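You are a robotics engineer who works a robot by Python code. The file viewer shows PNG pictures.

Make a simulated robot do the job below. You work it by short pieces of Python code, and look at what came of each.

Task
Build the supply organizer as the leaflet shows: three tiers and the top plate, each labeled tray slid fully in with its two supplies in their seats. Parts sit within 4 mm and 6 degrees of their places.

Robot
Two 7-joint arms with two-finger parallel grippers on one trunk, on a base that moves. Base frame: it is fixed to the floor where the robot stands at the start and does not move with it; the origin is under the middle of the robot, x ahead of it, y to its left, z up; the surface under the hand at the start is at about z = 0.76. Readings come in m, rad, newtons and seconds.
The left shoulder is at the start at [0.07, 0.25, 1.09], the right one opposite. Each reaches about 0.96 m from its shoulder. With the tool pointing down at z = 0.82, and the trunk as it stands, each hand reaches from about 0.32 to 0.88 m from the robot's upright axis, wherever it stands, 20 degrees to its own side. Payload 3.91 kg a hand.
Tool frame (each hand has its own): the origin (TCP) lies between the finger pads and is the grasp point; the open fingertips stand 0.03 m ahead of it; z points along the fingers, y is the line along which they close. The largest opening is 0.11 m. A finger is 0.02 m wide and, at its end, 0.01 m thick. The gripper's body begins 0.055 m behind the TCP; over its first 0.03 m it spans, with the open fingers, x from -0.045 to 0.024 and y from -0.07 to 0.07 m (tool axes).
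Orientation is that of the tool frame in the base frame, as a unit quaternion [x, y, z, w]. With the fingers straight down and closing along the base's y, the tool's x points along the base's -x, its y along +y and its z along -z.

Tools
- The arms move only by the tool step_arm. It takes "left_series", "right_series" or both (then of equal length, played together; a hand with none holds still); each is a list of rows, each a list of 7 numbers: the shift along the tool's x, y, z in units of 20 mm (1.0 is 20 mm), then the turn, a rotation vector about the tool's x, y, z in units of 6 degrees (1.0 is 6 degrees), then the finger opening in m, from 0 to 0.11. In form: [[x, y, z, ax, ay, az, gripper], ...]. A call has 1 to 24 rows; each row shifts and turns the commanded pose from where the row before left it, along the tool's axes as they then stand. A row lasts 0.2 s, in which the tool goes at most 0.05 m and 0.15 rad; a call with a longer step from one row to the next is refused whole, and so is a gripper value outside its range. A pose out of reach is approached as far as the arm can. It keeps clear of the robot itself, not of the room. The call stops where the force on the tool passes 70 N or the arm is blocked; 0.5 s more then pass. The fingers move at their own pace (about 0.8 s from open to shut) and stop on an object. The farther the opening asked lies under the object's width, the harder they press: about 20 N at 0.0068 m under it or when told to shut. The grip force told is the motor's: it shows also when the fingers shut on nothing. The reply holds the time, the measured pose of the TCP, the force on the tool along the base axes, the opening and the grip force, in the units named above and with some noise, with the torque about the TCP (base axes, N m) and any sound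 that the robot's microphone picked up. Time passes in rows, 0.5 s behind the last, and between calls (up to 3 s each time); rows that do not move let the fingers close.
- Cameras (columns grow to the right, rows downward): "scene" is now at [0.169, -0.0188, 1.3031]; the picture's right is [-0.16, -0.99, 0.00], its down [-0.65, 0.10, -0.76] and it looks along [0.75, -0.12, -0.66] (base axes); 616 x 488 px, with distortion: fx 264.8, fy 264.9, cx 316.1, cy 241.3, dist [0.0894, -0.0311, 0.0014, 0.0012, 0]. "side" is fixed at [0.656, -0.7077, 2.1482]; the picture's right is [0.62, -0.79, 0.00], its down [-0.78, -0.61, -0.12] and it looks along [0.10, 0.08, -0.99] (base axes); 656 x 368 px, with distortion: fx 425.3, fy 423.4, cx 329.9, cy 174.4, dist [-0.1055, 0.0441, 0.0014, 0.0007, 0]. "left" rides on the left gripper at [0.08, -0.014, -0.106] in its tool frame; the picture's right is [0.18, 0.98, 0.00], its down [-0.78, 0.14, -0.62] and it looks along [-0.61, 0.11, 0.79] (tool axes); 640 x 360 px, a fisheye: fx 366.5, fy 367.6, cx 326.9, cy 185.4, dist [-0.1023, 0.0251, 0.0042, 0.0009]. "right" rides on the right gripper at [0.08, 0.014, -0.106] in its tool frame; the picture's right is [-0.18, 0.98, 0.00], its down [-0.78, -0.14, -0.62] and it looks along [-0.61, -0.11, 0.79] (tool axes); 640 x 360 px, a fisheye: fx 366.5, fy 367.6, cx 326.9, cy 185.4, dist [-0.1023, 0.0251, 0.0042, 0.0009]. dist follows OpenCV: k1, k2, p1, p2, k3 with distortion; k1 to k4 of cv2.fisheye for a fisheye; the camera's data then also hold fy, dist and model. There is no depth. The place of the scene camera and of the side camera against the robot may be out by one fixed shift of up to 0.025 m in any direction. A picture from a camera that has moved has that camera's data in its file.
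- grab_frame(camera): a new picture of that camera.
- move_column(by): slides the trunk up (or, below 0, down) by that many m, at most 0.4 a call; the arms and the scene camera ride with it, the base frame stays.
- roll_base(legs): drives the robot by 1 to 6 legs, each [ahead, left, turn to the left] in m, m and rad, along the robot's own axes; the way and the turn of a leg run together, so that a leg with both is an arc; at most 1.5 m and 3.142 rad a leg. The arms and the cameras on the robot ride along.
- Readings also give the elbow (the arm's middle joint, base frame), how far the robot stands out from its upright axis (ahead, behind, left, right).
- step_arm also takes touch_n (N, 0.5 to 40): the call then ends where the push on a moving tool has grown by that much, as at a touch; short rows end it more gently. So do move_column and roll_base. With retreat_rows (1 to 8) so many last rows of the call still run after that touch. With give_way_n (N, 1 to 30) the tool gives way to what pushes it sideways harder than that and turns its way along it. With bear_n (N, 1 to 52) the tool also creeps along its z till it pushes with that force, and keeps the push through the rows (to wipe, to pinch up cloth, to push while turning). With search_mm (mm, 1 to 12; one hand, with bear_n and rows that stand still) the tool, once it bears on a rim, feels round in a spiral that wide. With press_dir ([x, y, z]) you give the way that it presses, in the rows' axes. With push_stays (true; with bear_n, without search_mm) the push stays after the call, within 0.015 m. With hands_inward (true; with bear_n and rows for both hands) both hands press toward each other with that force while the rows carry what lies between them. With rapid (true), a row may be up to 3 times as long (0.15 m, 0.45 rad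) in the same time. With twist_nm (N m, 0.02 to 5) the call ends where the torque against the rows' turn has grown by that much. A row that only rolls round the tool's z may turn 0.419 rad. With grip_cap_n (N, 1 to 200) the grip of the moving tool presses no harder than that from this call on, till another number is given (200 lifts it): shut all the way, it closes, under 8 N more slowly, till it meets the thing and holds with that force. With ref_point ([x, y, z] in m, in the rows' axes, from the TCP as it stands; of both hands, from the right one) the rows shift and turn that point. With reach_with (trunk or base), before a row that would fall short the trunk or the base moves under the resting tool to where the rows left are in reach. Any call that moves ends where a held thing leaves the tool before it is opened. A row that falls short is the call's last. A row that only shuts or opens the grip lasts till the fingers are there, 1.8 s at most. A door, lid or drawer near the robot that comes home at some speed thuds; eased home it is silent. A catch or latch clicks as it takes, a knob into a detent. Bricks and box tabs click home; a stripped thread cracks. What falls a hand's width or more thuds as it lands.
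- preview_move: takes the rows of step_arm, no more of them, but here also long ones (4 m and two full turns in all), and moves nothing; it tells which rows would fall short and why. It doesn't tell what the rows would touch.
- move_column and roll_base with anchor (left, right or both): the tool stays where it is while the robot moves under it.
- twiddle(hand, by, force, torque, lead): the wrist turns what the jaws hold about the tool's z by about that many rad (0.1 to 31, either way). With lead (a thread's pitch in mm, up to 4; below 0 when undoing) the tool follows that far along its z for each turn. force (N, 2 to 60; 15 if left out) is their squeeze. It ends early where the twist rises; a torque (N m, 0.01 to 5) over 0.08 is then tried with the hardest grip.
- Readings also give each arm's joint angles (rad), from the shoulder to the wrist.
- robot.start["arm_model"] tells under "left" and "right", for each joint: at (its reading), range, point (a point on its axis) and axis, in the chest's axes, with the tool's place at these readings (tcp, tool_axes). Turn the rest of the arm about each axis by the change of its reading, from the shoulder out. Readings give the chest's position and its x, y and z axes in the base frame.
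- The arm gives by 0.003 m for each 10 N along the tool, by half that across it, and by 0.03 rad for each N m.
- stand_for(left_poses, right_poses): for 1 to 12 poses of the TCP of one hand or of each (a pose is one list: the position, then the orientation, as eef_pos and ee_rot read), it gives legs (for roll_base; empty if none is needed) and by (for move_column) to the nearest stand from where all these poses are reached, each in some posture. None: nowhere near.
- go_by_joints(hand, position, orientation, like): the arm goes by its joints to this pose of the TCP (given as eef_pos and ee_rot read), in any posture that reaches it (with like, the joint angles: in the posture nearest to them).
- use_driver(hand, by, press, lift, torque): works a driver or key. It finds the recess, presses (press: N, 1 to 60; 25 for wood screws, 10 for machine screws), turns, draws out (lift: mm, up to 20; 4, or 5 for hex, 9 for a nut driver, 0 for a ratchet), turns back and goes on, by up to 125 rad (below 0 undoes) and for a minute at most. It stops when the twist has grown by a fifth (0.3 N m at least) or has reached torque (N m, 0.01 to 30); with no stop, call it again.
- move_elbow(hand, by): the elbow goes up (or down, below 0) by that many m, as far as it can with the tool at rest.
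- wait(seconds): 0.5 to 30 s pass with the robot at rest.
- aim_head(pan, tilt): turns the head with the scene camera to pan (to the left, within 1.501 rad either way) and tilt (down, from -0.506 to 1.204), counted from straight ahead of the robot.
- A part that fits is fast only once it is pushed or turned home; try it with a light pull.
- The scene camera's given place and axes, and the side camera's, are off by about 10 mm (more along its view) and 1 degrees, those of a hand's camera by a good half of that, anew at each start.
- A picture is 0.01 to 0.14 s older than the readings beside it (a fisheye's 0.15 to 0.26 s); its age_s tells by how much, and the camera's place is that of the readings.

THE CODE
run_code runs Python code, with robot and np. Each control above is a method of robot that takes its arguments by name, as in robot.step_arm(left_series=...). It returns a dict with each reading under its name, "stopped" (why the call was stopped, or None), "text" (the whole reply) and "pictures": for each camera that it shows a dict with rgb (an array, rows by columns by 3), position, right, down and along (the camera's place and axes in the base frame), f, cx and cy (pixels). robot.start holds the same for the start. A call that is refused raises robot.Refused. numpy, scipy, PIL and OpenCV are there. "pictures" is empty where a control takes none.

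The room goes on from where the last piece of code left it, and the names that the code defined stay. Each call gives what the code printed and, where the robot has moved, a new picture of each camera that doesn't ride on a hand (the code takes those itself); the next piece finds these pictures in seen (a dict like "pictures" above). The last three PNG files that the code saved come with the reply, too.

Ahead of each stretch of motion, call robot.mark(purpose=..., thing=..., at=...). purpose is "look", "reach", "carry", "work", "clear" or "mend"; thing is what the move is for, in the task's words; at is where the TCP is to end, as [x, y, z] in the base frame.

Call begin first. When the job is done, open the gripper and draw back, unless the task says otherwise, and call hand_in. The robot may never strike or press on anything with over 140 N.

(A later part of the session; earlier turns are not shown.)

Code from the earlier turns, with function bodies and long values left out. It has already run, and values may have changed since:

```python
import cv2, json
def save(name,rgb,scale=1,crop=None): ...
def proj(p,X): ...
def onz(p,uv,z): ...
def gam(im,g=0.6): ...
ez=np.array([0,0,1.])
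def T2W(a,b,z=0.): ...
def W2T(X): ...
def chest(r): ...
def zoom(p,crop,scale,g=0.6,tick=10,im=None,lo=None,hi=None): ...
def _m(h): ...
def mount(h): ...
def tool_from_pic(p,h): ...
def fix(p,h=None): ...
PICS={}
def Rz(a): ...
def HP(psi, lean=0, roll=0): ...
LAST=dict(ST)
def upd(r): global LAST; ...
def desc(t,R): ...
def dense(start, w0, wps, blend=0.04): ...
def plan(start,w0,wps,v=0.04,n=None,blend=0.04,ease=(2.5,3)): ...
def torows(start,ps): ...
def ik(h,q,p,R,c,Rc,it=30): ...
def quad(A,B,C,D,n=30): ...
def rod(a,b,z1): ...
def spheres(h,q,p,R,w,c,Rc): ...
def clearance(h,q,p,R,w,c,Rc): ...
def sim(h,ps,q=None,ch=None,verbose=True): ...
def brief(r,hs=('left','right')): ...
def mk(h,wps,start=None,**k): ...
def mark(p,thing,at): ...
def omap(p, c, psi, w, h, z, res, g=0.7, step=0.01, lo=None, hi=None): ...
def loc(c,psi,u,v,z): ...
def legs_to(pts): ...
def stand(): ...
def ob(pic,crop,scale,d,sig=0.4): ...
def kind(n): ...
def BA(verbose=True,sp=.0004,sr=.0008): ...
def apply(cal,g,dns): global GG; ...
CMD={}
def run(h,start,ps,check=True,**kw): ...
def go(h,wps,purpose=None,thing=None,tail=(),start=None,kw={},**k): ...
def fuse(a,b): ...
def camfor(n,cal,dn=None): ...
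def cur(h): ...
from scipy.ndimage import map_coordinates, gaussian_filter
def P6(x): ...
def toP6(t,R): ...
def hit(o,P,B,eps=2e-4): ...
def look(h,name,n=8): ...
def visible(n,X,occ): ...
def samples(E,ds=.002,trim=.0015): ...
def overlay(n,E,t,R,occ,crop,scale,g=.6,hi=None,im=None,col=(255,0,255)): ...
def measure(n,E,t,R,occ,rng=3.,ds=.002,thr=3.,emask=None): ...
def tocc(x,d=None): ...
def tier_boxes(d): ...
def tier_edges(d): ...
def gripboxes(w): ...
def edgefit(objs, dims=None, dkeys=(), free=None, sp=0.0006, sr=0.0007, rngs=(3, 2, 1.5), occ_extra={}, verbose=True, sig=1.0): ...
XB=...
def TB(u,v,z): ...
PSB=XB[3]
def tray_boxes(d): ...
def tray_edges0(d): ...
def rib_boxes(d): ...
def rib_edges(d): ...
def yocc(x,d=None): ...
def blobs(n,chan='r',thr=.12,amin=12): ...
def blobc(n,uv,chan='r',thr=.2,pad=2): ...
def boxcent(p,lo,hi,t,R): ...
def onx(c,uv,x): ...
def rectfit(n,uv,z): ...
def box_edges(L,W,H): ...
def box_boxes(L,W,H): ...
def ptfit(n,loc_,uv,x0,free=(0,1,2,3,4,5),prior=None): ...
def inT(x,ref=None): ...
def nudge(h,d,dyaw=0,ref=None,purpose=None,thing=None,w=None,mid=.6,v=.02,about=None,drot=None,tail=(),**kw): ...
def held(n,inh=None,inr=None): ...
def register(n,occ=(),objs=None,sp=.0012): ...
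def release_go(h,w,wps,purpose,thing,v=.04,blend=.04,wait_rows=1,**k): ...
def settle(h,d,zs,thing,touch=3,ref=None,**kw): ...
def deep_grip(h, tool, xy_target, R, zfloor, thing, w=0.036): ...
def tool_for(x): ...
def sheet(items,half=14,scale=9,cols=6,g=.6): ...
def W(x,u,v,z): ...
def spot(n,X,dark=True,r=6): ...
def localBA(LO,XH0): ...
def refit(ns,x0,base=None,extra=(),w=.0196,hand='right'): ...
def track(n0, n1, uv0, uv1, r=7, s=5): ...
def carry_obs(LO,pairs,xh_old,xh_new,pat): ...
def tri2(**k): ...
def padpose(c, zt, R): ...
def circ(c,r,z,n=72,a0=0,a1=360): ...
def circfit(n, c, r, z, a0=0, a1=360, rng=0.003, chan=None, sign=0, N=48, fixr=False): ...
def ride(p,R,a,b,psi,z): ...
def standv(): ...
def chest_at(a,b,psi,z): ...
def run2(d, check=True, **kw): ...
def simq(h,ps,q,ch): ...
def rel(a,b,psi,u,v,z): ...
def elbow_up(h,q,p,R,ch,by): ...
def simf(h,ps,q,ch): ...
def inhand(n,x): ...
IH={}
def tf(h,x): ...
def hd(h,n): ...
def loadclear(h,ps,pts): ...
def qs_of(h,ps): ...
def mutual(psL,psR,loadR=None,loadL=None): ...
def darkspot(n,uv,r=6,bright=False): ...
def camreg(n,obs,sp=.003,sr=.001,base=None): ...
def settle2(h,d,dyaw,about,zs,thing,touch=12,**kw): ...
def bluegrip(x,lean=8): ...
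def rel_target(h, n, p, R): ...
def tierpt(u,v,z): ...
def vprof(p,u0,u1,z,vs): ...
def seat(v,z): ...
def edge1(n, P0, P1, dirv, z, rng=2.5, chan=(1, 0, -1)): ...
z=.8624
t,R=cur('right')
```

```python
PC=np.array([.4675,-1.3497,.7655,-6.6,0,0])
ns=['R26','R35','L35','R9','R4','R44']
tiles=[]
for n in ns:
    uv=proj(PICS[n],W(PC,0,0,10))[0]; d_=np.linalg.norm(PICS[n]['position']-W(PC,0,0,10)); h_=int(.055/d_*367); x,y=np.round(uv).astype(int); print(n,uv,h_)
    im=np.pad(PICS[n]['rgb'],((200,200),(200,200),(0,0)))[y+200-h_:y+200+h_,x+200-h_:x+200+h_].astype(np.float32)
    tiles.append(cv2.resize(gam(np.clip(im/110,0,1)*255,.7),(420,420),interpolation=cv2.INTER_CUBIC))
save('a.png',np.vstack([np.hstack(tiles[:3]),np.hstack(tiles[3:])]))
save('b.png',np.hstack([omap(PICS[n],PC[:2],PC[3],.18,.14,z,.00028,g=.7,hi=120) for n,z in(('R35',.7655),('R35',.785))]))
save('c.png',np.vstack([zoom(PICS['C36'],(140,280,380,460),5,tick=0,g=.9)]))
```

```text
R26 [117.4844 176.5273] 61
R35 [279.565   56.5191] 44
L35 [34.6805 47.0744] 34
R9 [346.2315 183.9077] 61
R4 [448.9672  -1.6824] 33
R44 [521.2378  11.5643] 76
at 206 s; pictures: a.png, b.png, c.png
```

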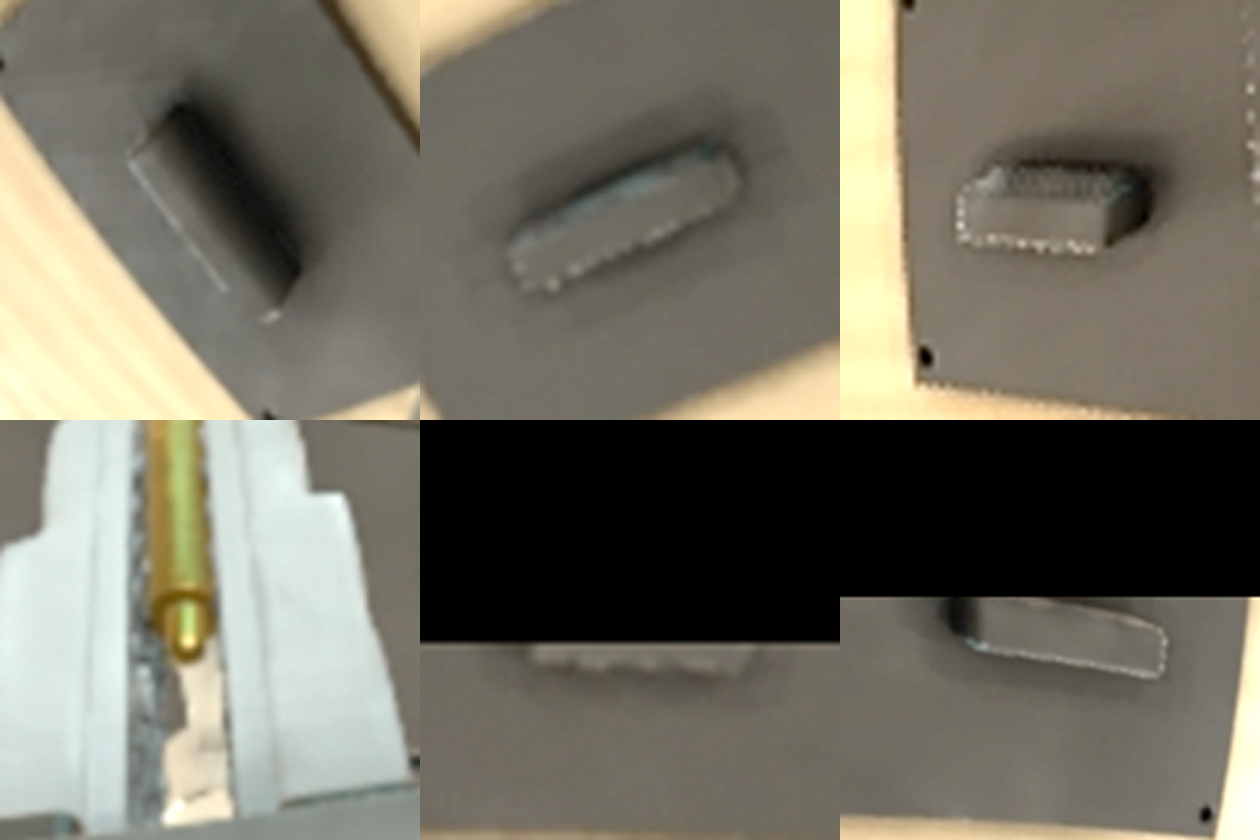

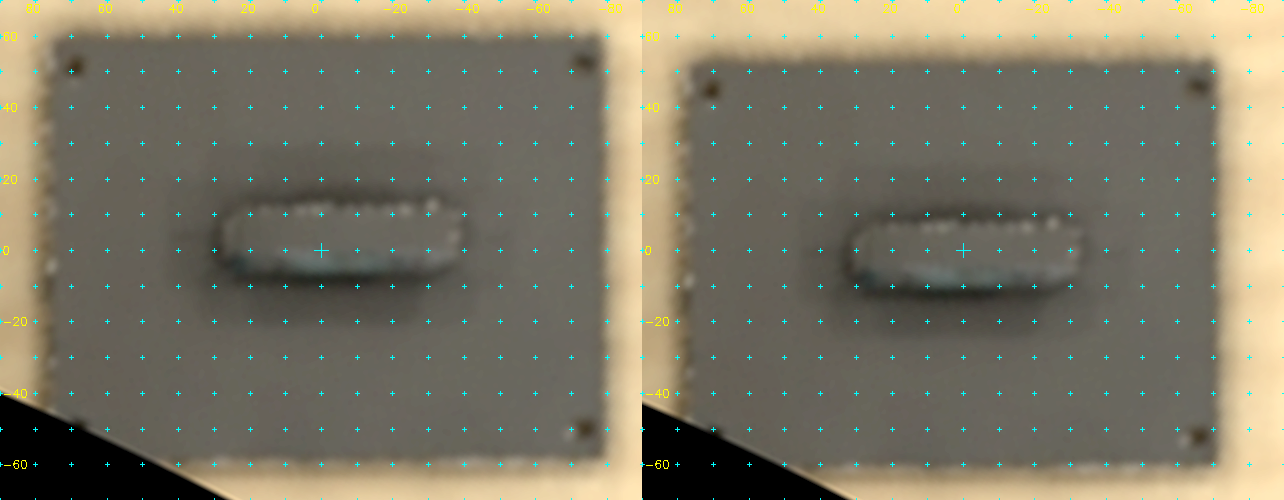

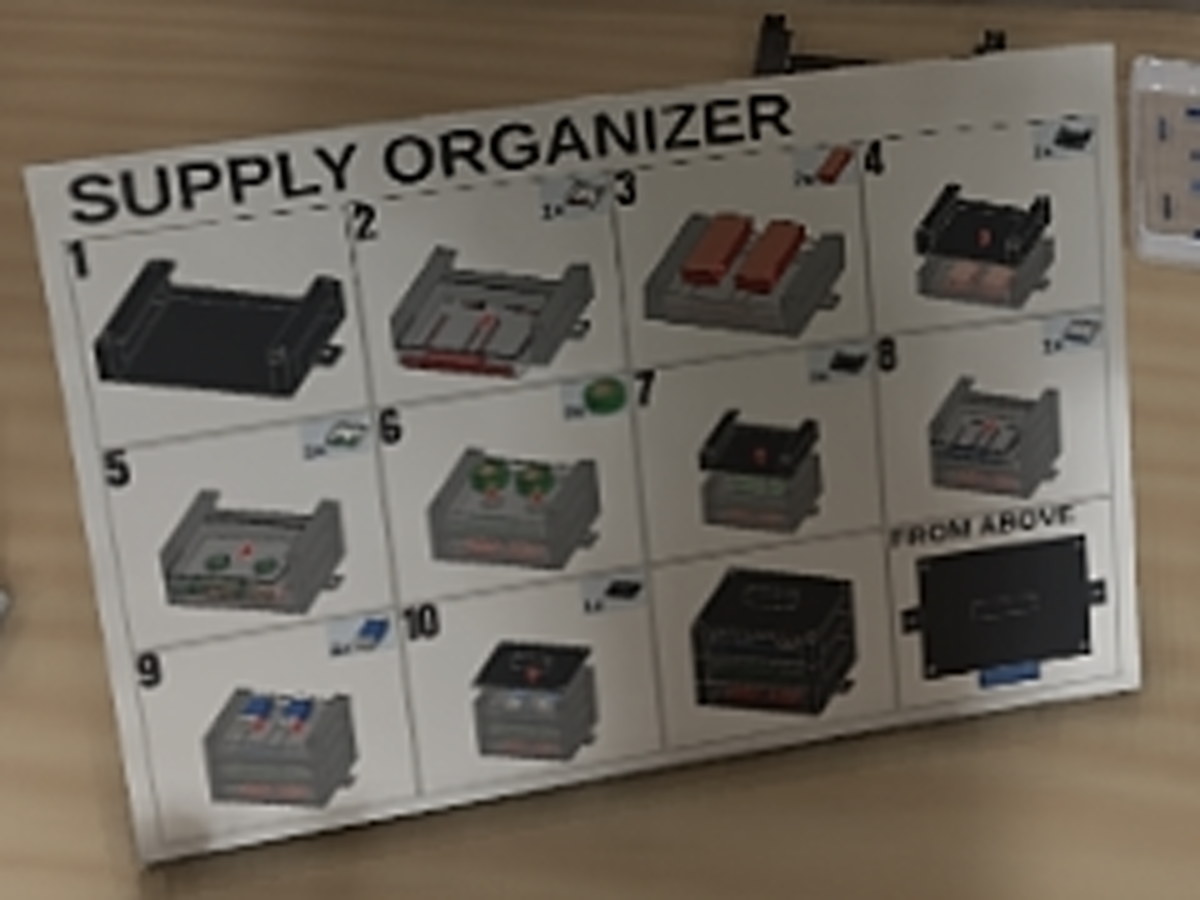

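```python
sR=CMD['right']; t,R=sR; Rp=HP(180+PC[3]); pc=W2T(W(PC,0.8,-1.5,0))
psR=plan(sR,.032,[(t+ez*.062,R,.032),(T2W(pc[0]-.005,pc[1]+.02,.935),Rp,.078),(T2W(pc[0],pc[1],.85),Rp,.08)],v=.036,blend=.035)
o=simf('right',psR+[(T2W(pc[0],pc[1],.799),Rp,.078)],np.array(LAST['right_joint angles']),chest(LAST)); print(len(psR),o); print([np.round(np.r_[W2T(a),w],3).tolist() for a,b,w in psR])
if min(o[3].values(),default=1)>.018 and o[1]<.001:
    mark('reach','top plate',psR[-1][0]); r=run('right',sR,psR)
    look('right','R57'); look('left','L57'); look('scene','C57'); look('side','S57')
    save('a.png',zoom(PICS['R57'],(60,0,600,280),2.4,tick=20,g=.55)); save('b.png',zoom(PICS['L57'],(440,0,640,200),5,tick=20,g=.6)); save('c.png',zoom(PICS['C57'],(240,290,340,400),9,tick=20,g=.6))
```

```text
11 (array([ 1.4315,  0.6227, -2.0785,  1.6637, -1.7653,  0.9998,  1.2409]), 0.0002, 0.49, {}, array([ 0.31, -1.62,  1.19]))
[[0.437, -1.171, 0.901, 0.032], [0.437, -1.171, 0.925, 0.032], [0.44, -1.19, 0.949, 0.037], [0.446, -1.223, 0.946, 0.047], [0.451, -1.257, 0.943, 0.057], [0.456, -1.29, 0.939, 0.066], [0.462, -1.321, 0.93, 0.076], [0.465, -1.339, 0.902, 0.079], [0.467, -1.346, 0.874, 0.079], [0.468, -1.35, 0.857, 0.08], [0.468, -1.351, 0.85, 0.08]]
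stopped: None | t 209.0
  right T=[ 0.4706 -1.3517  0.8474] psi 173.58 lean -0.00 roll -0.01 | read [ 0.4706 -1.3506  0.8472] F [0.9 0.3 0.1] Tq [-0.02  0.02  0.  ] w 0.0797 g 0.1
    q [1.513, 0.656, -2.061, 1.733, -1.719, 1.059, 1.237] elbow [ 0.31 -1.63  1.22]
  chest [-0.083 -1.152  1.251]
   ["right joints allow a turn about the tool's z of: [1.745, -4.189]", 'stops so far: 1']
  miss mm [ 2.4 -0.4 -2.6] deg [ 0.01 -0.    0.18]
at 209 s; pictures: scene, side, a.png, b.png, c.png
```

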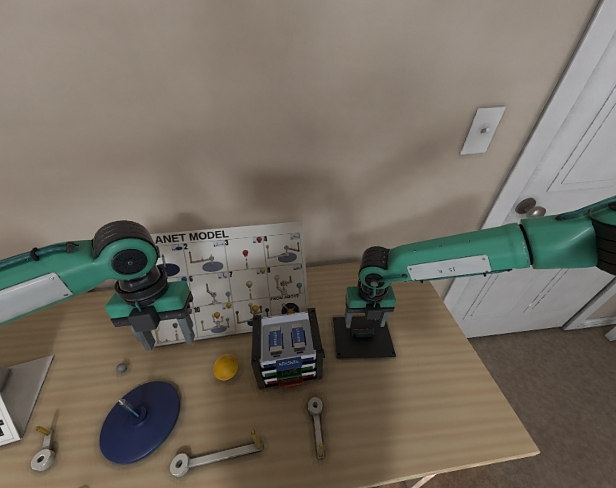

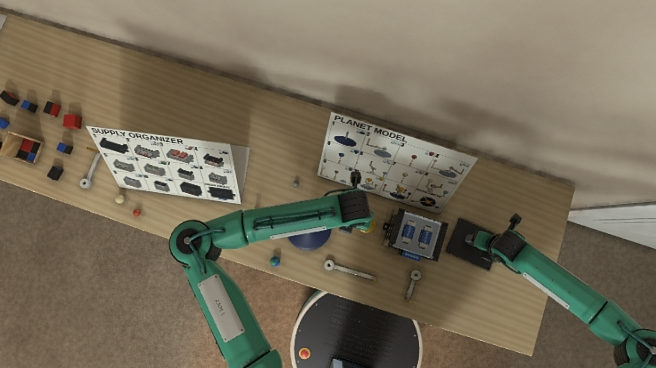

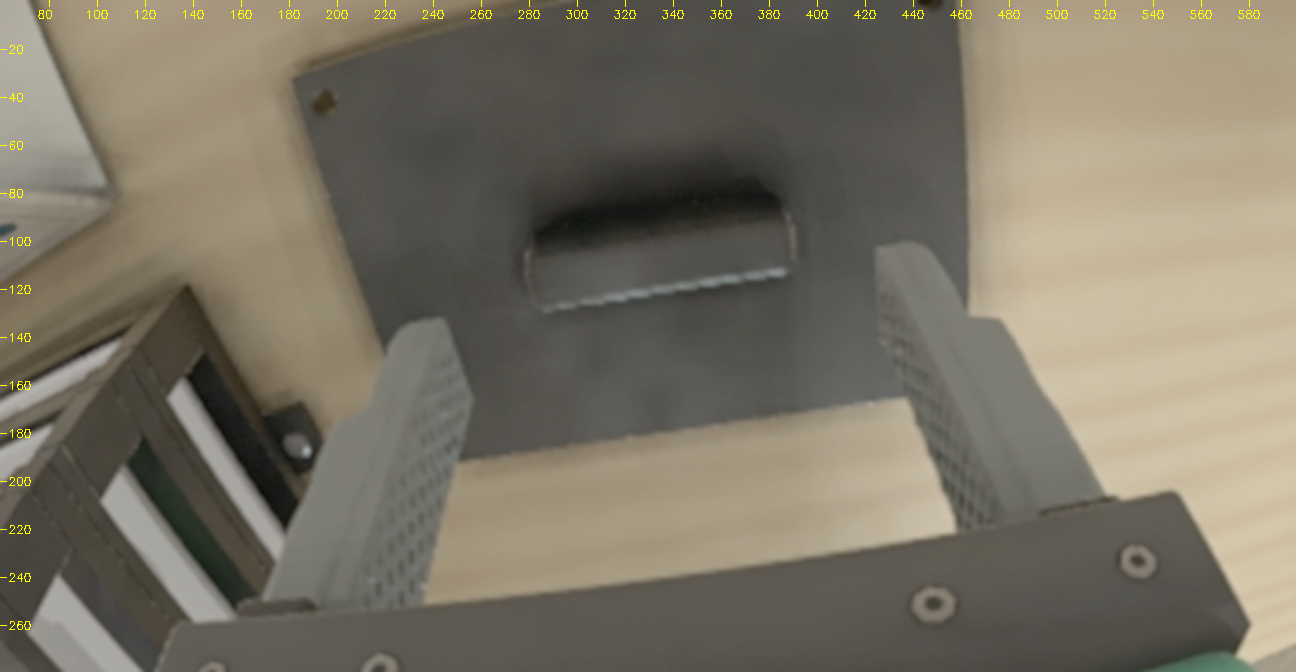

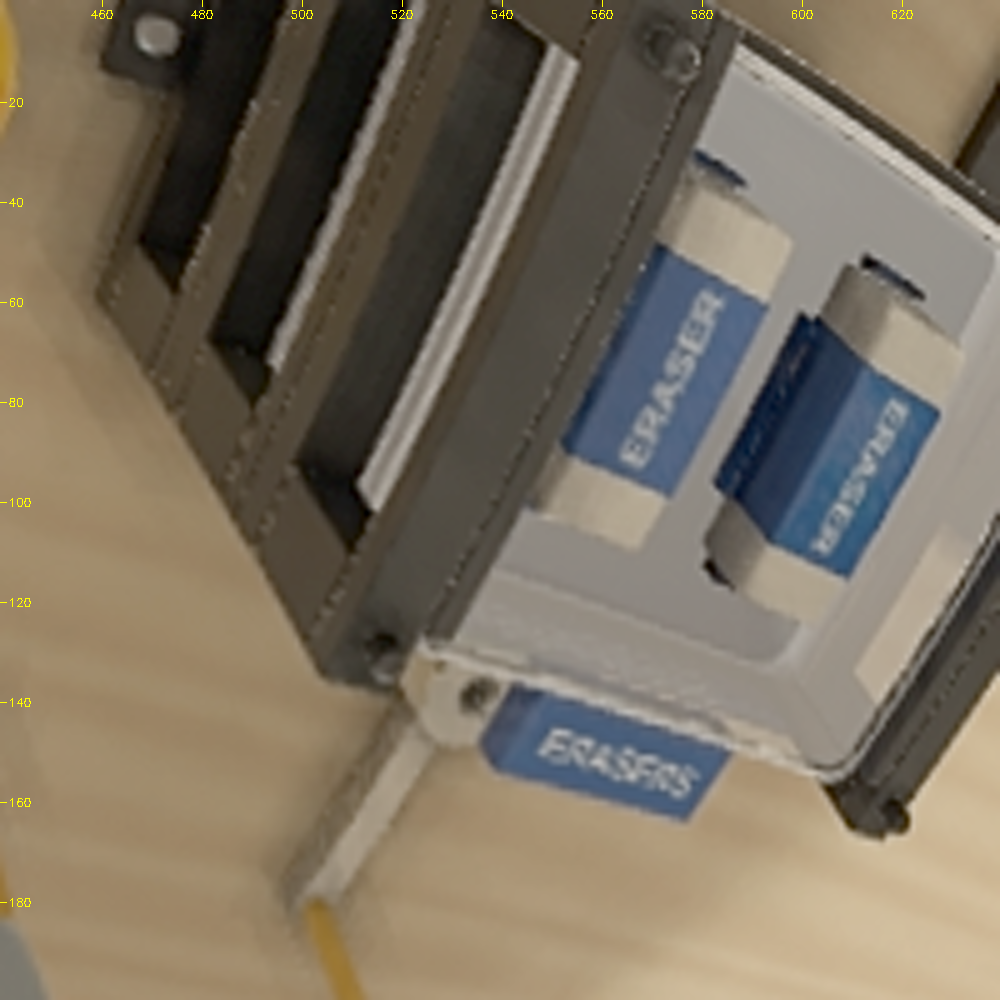

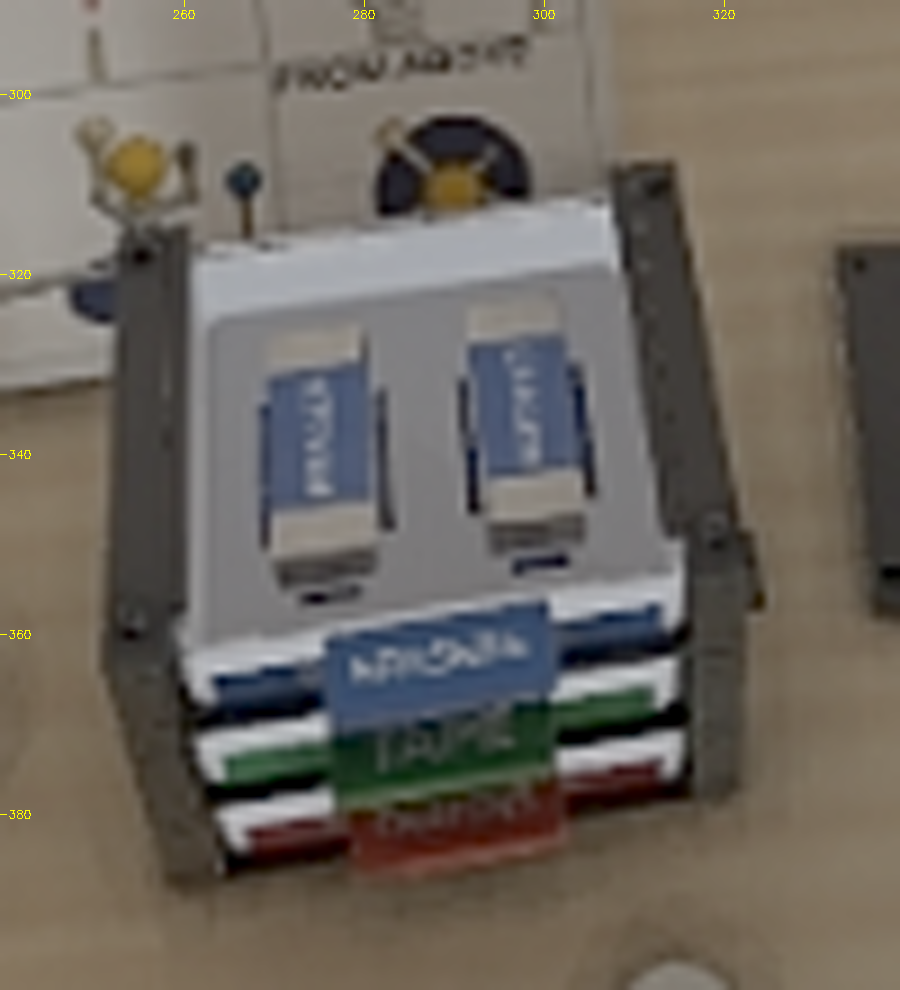

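```python
save('a.png',omap(PICS['R57'],PC[:2],PC[3],.18,.14,.7655,.00015,g=.6,hi=160))
save('b.png',np.vstack([omap(PICS['R57'],PC[:2],PC[3],.09,.04,z,.0001,g=.6,hi=100) for z in(.781,.785)]))
```

```text
at 209 s; pictures: a.png, b.png
```

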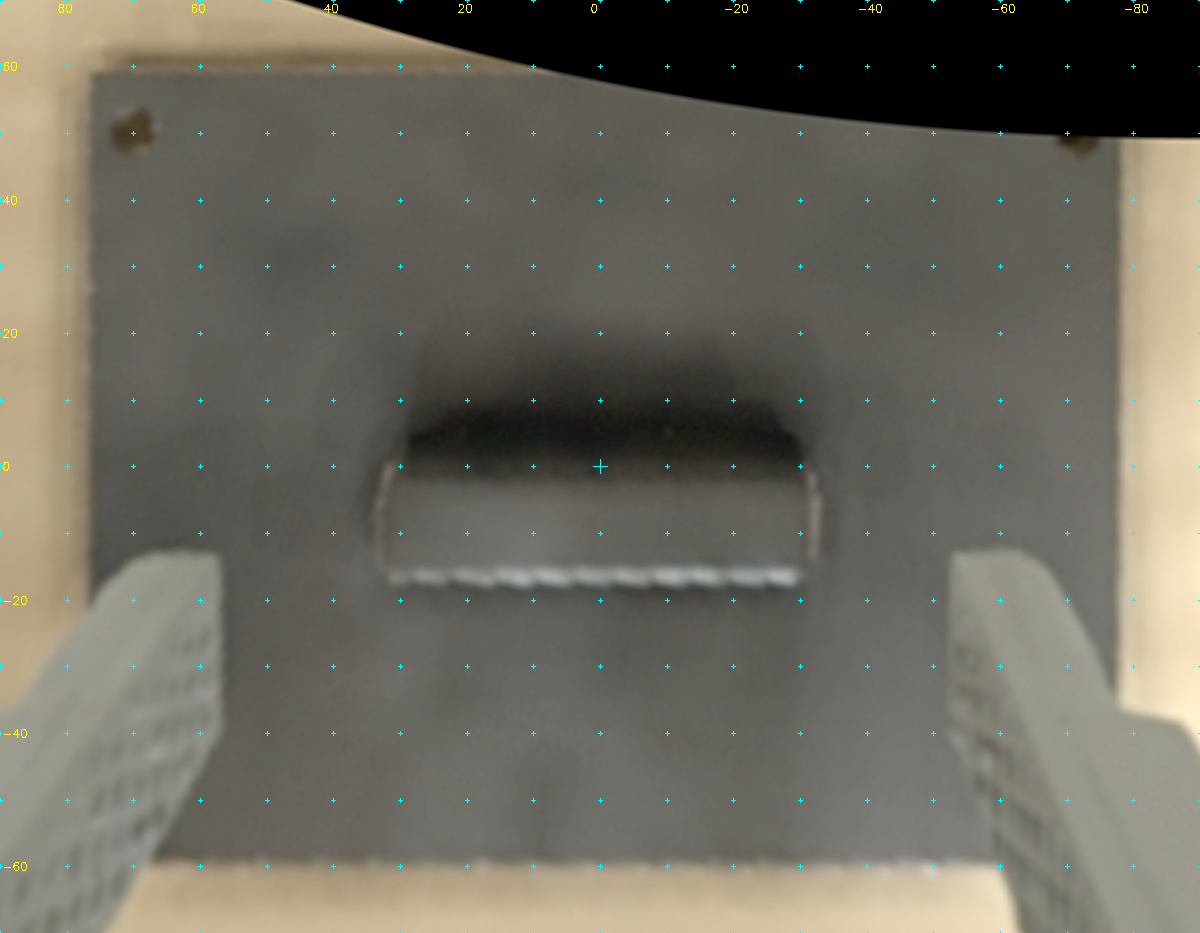

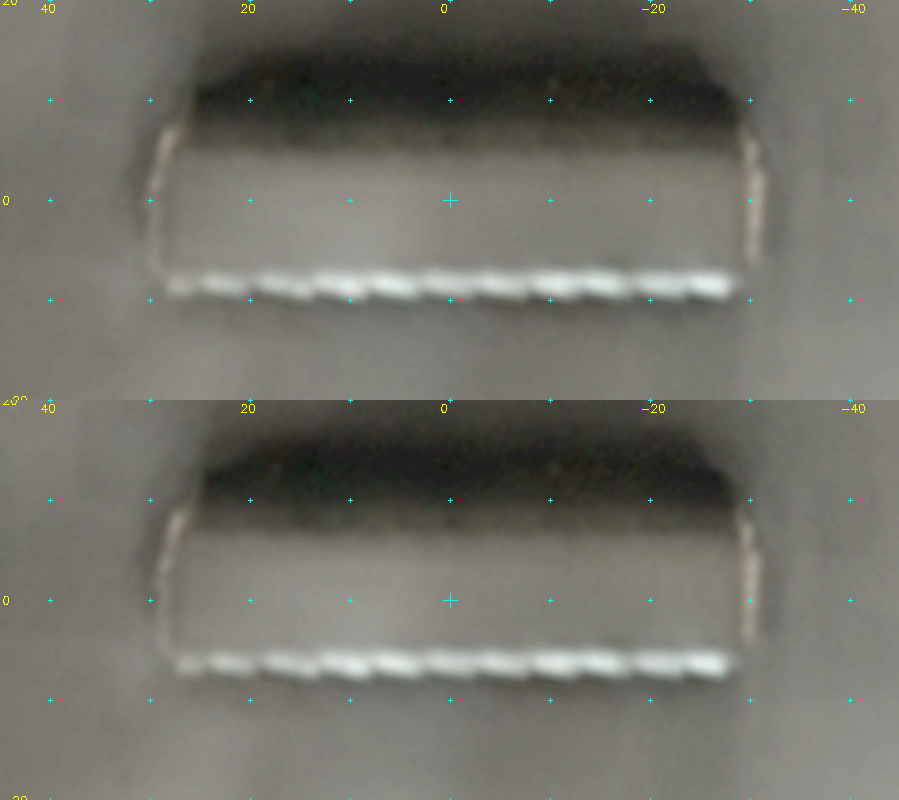

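```python
c=W2T(W(PC,-.25,-.75,0)); PC=np.array([c[0],c[1],.7655,-6.9,0,0]); print(PC)
pR,QR=rel_target('right','R57',T2W(c[0],c[1],.798),HP(180+PC[3]))
r=go('right',[(pR+ez*.022,QR,.078),(pR,QR,.074)],'reach','top plate',tail=[0.],v=.026,blend=.01)
look('right','R58'); p=PICS['R58']
save('a.png',omap(p,PC[:2],PC[3],.18,.14,.7655,.00015,g=.6,hi=160)); save('b.png',gam(p['rgb'],.6),2)
```

```text
[ 0.4672 -1.3504  0.7655 -6.9     0.      0.    ]
stopped: None | t 211.1
  right T=[ 0.4672 -1.3502  0.7995] psi 172.93 lean -0.19 roll 0.08 | read [ 0.4668 -1.3499  0.7999] F [0.4 0.4 0.6] Tq [ 0.03 -0.03  0.01] w 0.059 g 20.1
    q [1.428, 0.623, -2.073, 1.667, -1.782, 1.002, 1.26] elbow [ 0.31 -1.62  1.19]
  chest [-0.083 -1.152  1.25 ]
   ["right joints allow a turn about the tool's z of: [1.745, -4.189]", 'stops so far: 1']
  miss mm [ 2.4 -0.2 -1.1] deg [-0.1  -0.18  0.01]
at 211 s; pictures: scene, side, a.png, b.png
```

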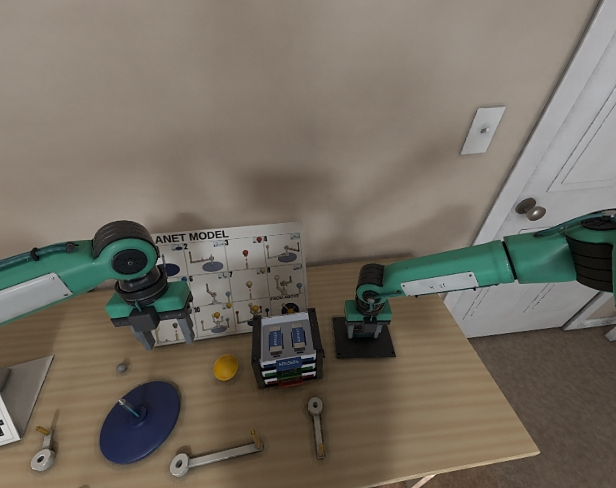

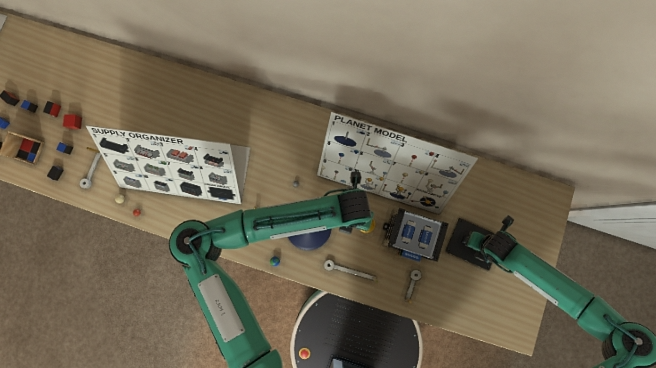

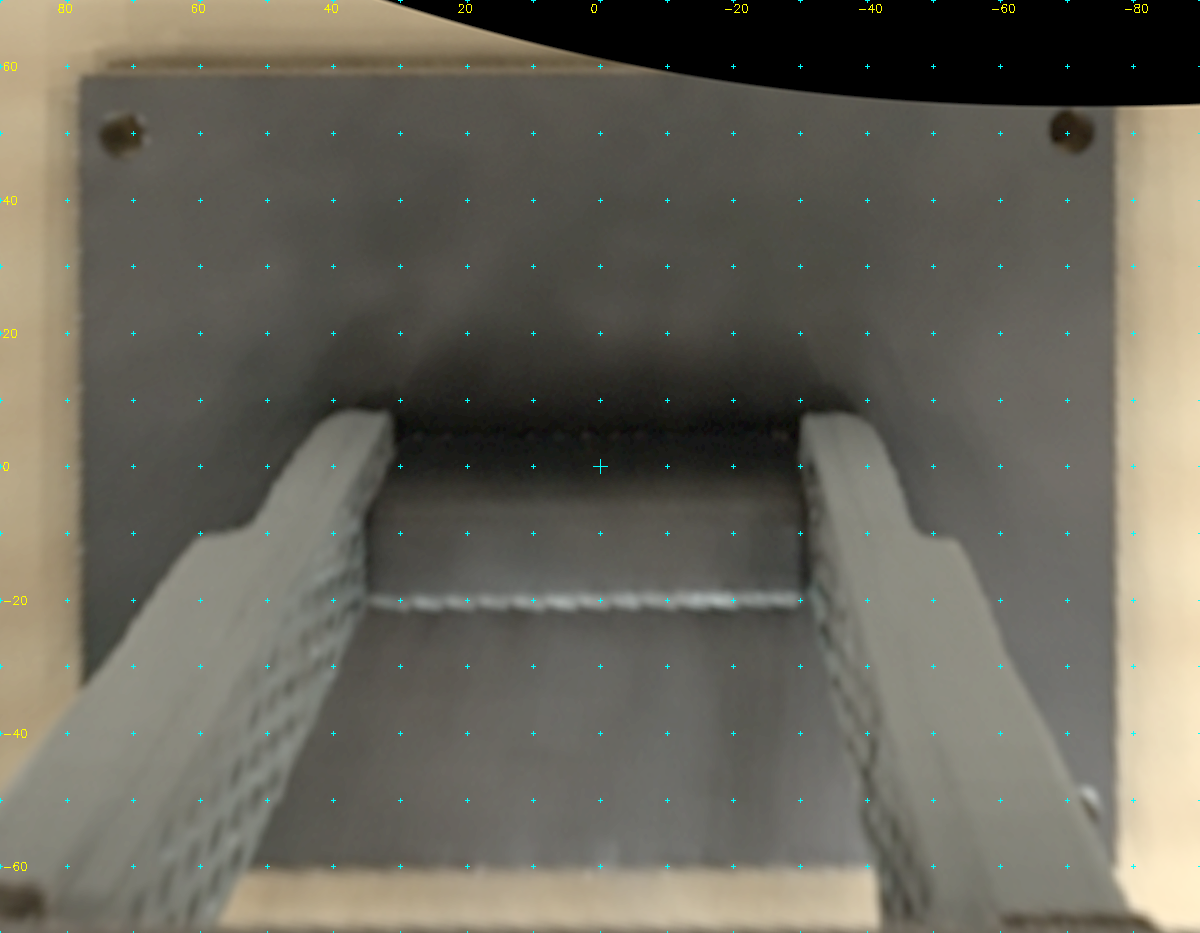

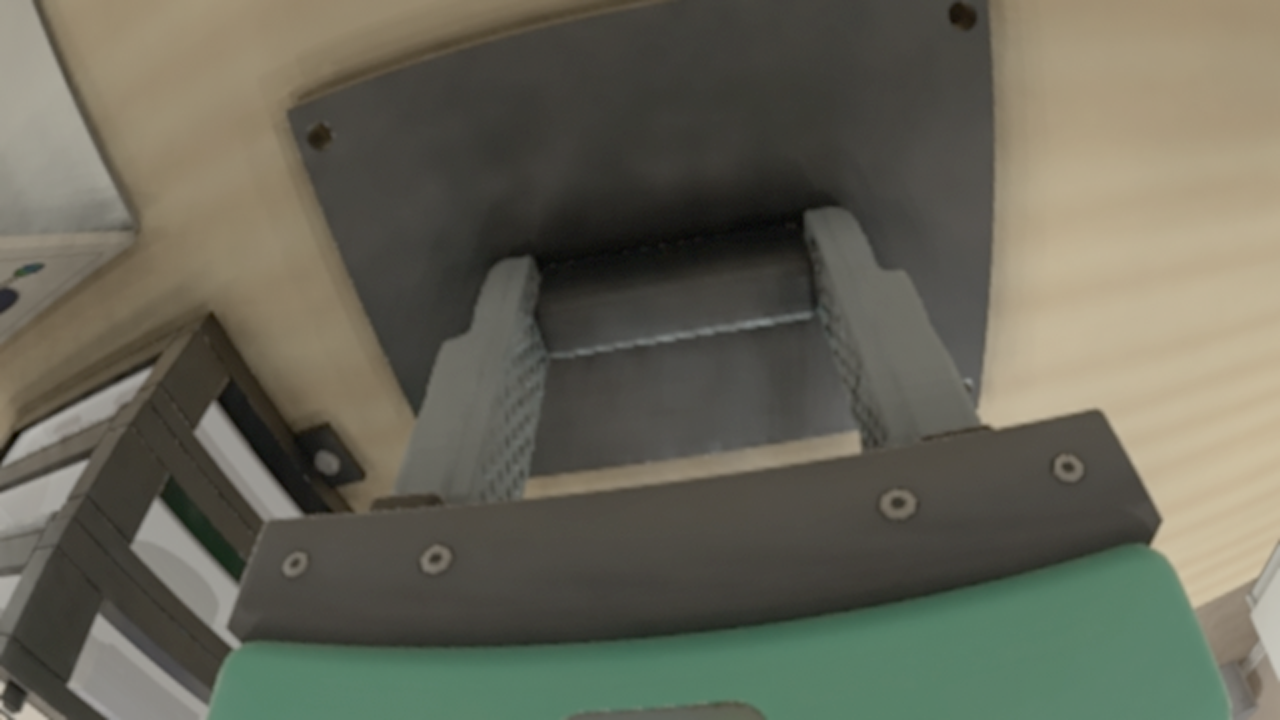

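```python
c=W2T(W(PC,-.15,.55,0)); IH['right']=inhand('R58',[c[0],c[1],.760,-6.7,0,0]); print(IH['right'][0])
cs=[]
for n,uv in(('R50',[(197.8,64.3),(556.8,21.7)]),('R51',[(184.8,75.3),(573.3,29.3)]),('R54',[(99,95.3),(433.3,16)]),('R55',[(85.5,115),(444.3,31.7)])):
    X=W2T(onz(PICS[n],uv,.8868)); d_=X[0]-X[1]; cs.append([X[:,0].mean()-.0506,X[:,1].mean(),np.degrees(np.arctan2(-d_[0],d_[1]))])
print(np.round(cs,4)); cm=np.mean(cs,0)
X4=np.array([cm[0],cm[1],.879,PSB,0,0])
sR=CMD['right']; hov=tf('right',X4+[0,0,.021,0,0,0]); hi=tf('right',X4+[0,-.004,.05,0,0,0])
psR=plan(sR,0,[(T2W(.462,-1.35,.965),sR[1],0),(*hi,0),(*hov,0)],v=.036,blend=.03)
PP=np.array([(u,v,0) for u in(-.06,0,.06) for v in(-.078,0,.078)])
o=simf('right',psR,np.array(LAST['right_joint angles']),chest(LAST)); lc=loadclear('right',psR,PP); mu=mutual([(*CMD['left'],.06)],psR,PP); print(len(psR),o,lc,mu.min()); print([np.round(W2T(a+b@IH['right'][0]),3).tolist() for a,b,_ in psR])
if min(o[3].values(),default=1)>.018 and o[1]<.001 and lc>.018 and mu.min()>.04:
    mark('carry','top plate',psR[-1][0]); r=run('right',sR,psR)
    look('right','R59'); look('left','L59'); look('scene','C59'); xe=hd('right','R59'); print(xe)
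    save('a.png',zoom(PICS['R59'],(100,0,540,160),3,tick=20,g=.5)); save('b.png',zoom(PICS['L59'],(470,0,640,200),6,tick=10,g=.5))
```

```text
[-0.0002 -0.0004  0.0395]
[[ 0.4356 -1.1436 -0.1711]
 [ 0.4363 -1.1422 -0.2546]
 [ 0.4362 -1.1433 -0.3109]
 [ 0.4355 -1.1434 -0.2895]]
13 (array([ 1.6056,  0.26  , -1.9254,  1.7245, -1.594 ,  1.2245,  1.4722]), 0.0002, 0.5, {}, array([ 0.37, -1.49,  1.26])) 0.06819200474683153 0.086
[[0.464, -1.35, 0.773], [0.464, -1.35, 0.798], [0.463, -1.35, 0.834], [0.463, -1.35, 0.87], [0.462, -1.348, 0.906], [0.458, -1.322, 0.926], [0.454, -1.287, 0.927], [0.449, -1.251, 0.927], [0.445, -1.215, 0.928], [0.44, -1.18, 0.928], [0.436, -1.15, 0.925], [0.436, -1.144, 0.907], [0.436, -1.143, 0.9]]
stopped: None | t 214.2
  right T=[ 0.438  -1.1433  0.9378] psi 179.42 lean -0.45 roll 0.01 | read [ 0.437  -1.1425  0.9372] F [-0.9 -0.4 -0.6] Tq [ 0.02 -0.04  0.01] w 0.059 g 20.1
    q [1.597, 0.258, -1.927, 1.721, -1.611, 1.22, 1.477] elbow [ 0.37 -1.49  1.26]
  chest [-0.081 -1.151  1.255]
   ["right joints allow a turn about the tool's z of: [1.571, -4.363]", 'stops so far: 1']
  miss mm [ 2.   0.1 -1.6] deg [ 0.08 -0.26  0.05]
[ 0.4381 -1.1429  0.8984 -0.2095 -0.259   0.0761]
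at 214 s; pictures: scene, side, a.png, b.png
```

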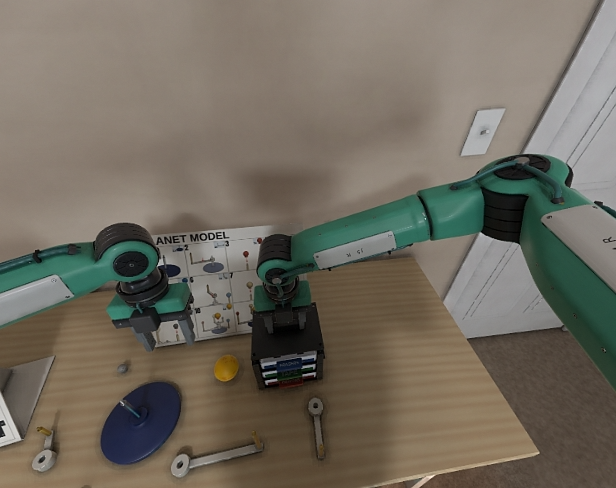

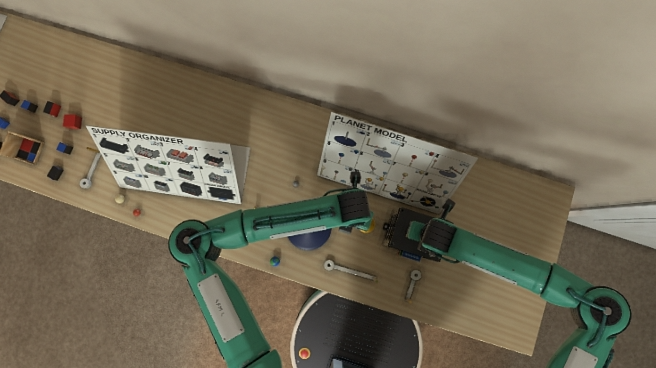

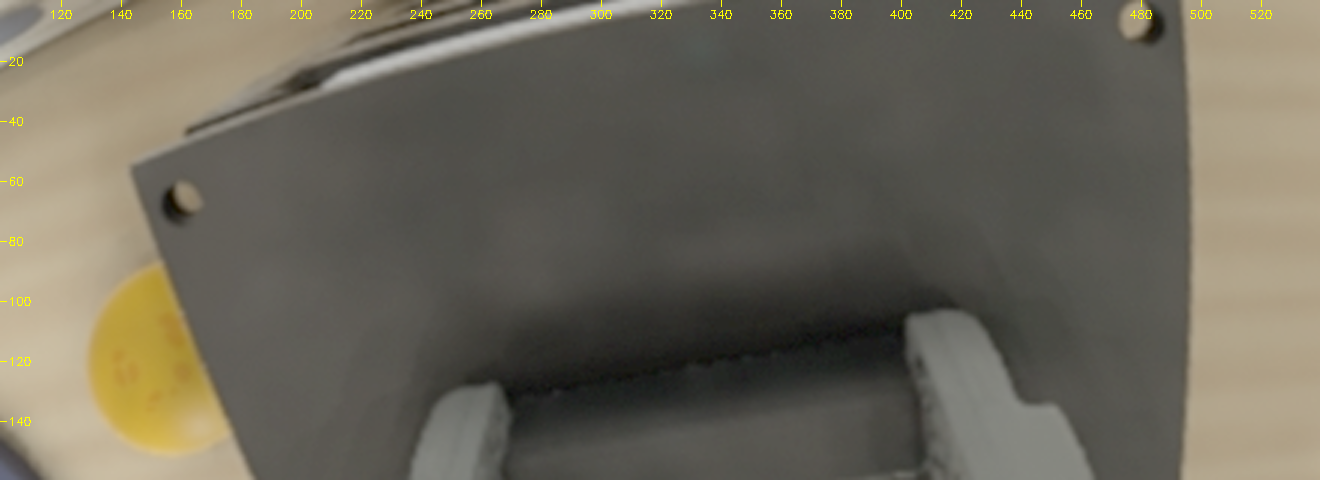

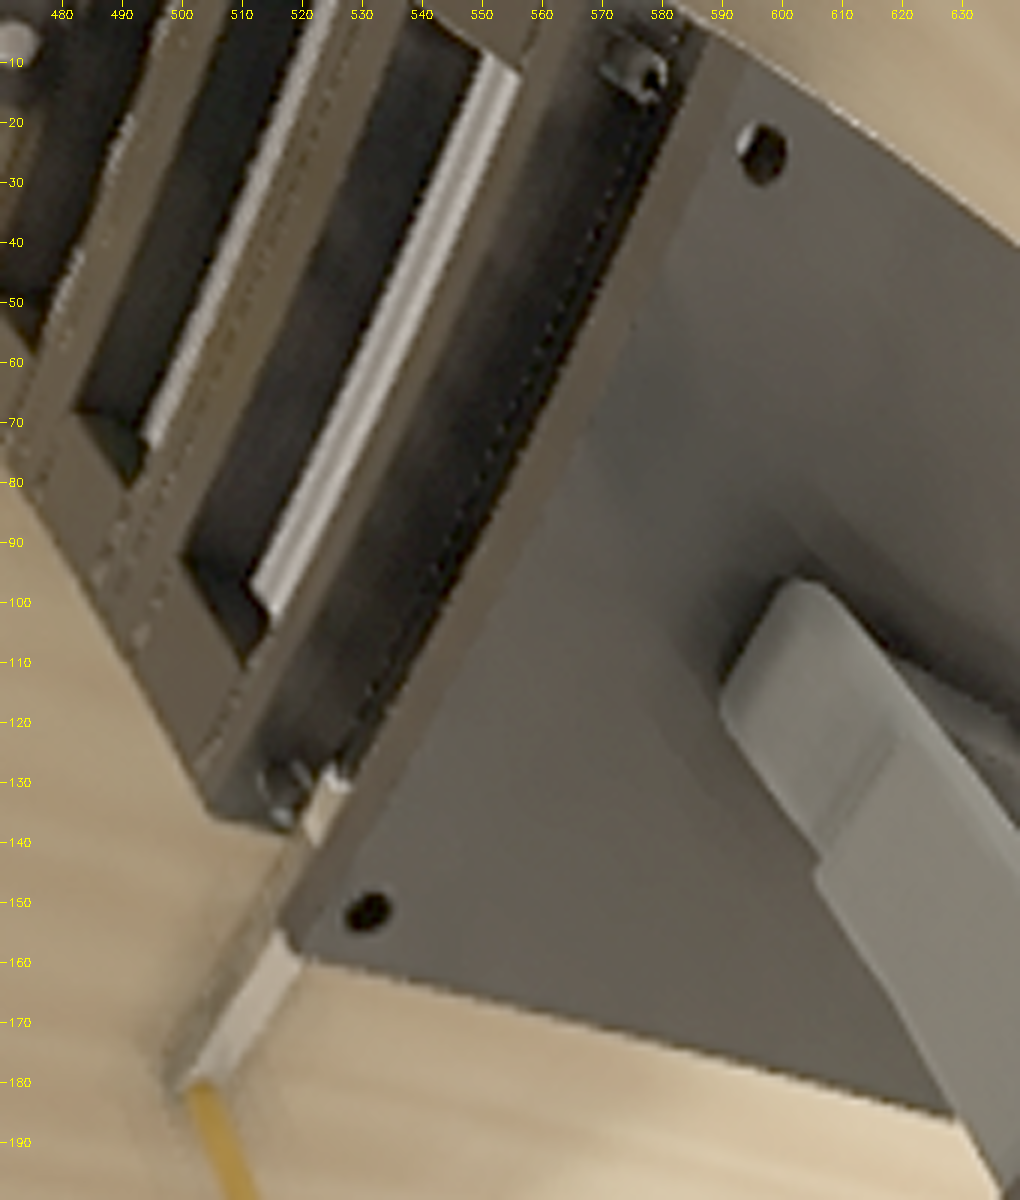

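```python
p=PICS['L59']
save('a.png',np.hstack([zoom(p,c,15,g=.5,tick=5) for c in((566,0,606,36),(505,124,545,160))]))
pins=[(577.8,13.2),(517.4,134.8)]; holes=[(597,25.1),(531,151.7)]
for nm,uv,zs in(('pins',pins,(.884,.8868,.8895)),('holes',holes,(.902,.9047,.9075))):
    for z in zs:
        X=W2T(onz(p,uv,z)); d_=X[0]-X[1]; print(nm,z,np.round(X[:,:2].mean(0),4),round(np.linalg.norm(d_),4),round(np.degrees(np.arctan2(d_[1],d_[0])),2))
q=PICS['R59']; X=W2T(onz(q,[(160.2,67.2),(480.3,7.3)],.9047)); print('R holes',np.round(X,4),np.linalg.norm(X[0]-X[1]))
print('R tier corner',W2T(onz(q,[(161.5,43.5)],.879)),W2T(W(X4,59.4,77.6,0)))
```

```text
pins 0.884 [ 0.433  -1.0733] 0.105 -1.03
pins 0.8868 [ 0.434  -1.0709] 0.1034 -1.03
pins 0.8895 [ 0.435  -1.0687] 0.1019 -1.03
holes 0.902 [ 0.434  -1.0771] 0.1055 -0.45
holes 0.9047 [ 0.435  -1.0745] 0.1038 -0.45
holes 0.9075 [ 0.4361 -1.0718] 0.1021 -0.45
R holes [[ 0.4887 -1.073   0.9047]
 [ 0.4883 -1.214   0.9047]] 0.1410043334875534
R tier corner [[ 0.496  -1.0638  0.879 ]] [ 0.4957 -1.0658  0.879 ]
at 214 s; pictures: a.png
```

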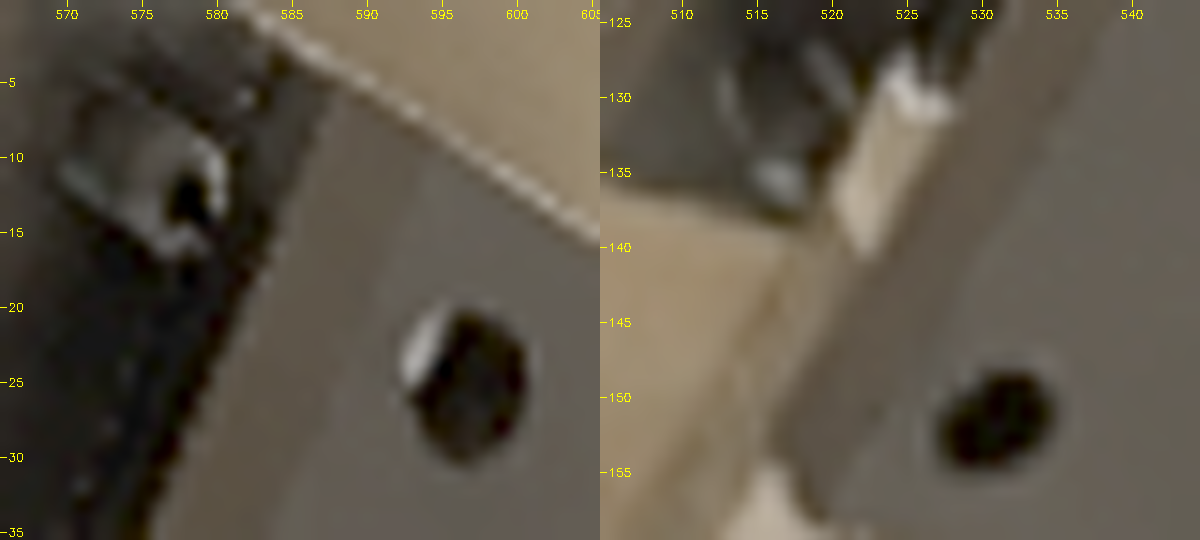

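```python
r=settle('right',(-1.5,1.6),[-3,-7,-10,-12.5,-15,-17,-19,-20.5,-22],'top plate',touch=10)
look('right','R60'); look('left','L60'); print(hd('right','R60'))
save('a.png',zoom(PICS['R60'],(100,0,540,160),3,tick=20,g=.5)); save('b.png',zoom(PICS['L60'],(470,0,640,200),6,tick=10,g=.5))
```

```text
stopped: stopped in row 9 (right hand): the force on the tool changed by as much as was asked; the commanded pose now lies on the row's line, as far along as the tool got | t 216.6
  right T=[ 0.4364 -1.1416  0.9218] psi 179.39 lean -0.50 roll 0.08 | read [ 0.4367 -1.1412  0.921 ] F [ 0.4  0.6 -0.1] Tq [ 0.01  0.01 -0.01] w 0.059 g 20.0
    q [1.571, 0.248, -1.941, 1.707, -1.635, 1.204, 1.482] elbow [ 0.38 -1.48  1.25]
  chest [-0.082 -1.151  1.255]
   ["right joints allow a turn about the tool's z of: [1.571, -4.363]", 'stops so far: 1', "stopped in row 9 (right hand): the force on the tool changed by as much as was asked; the commanded pose now lies on the row's line, as far along as the tool got"]
  miss mm [1.8 0.2 4.3] deg [-0.   -0.31  0.02]
[ 0.4365 -1.1413  0.8823 -0.2402 -0.307  -0.0018]
at 217 s; pictures: scene, side, a.png, b.png
```

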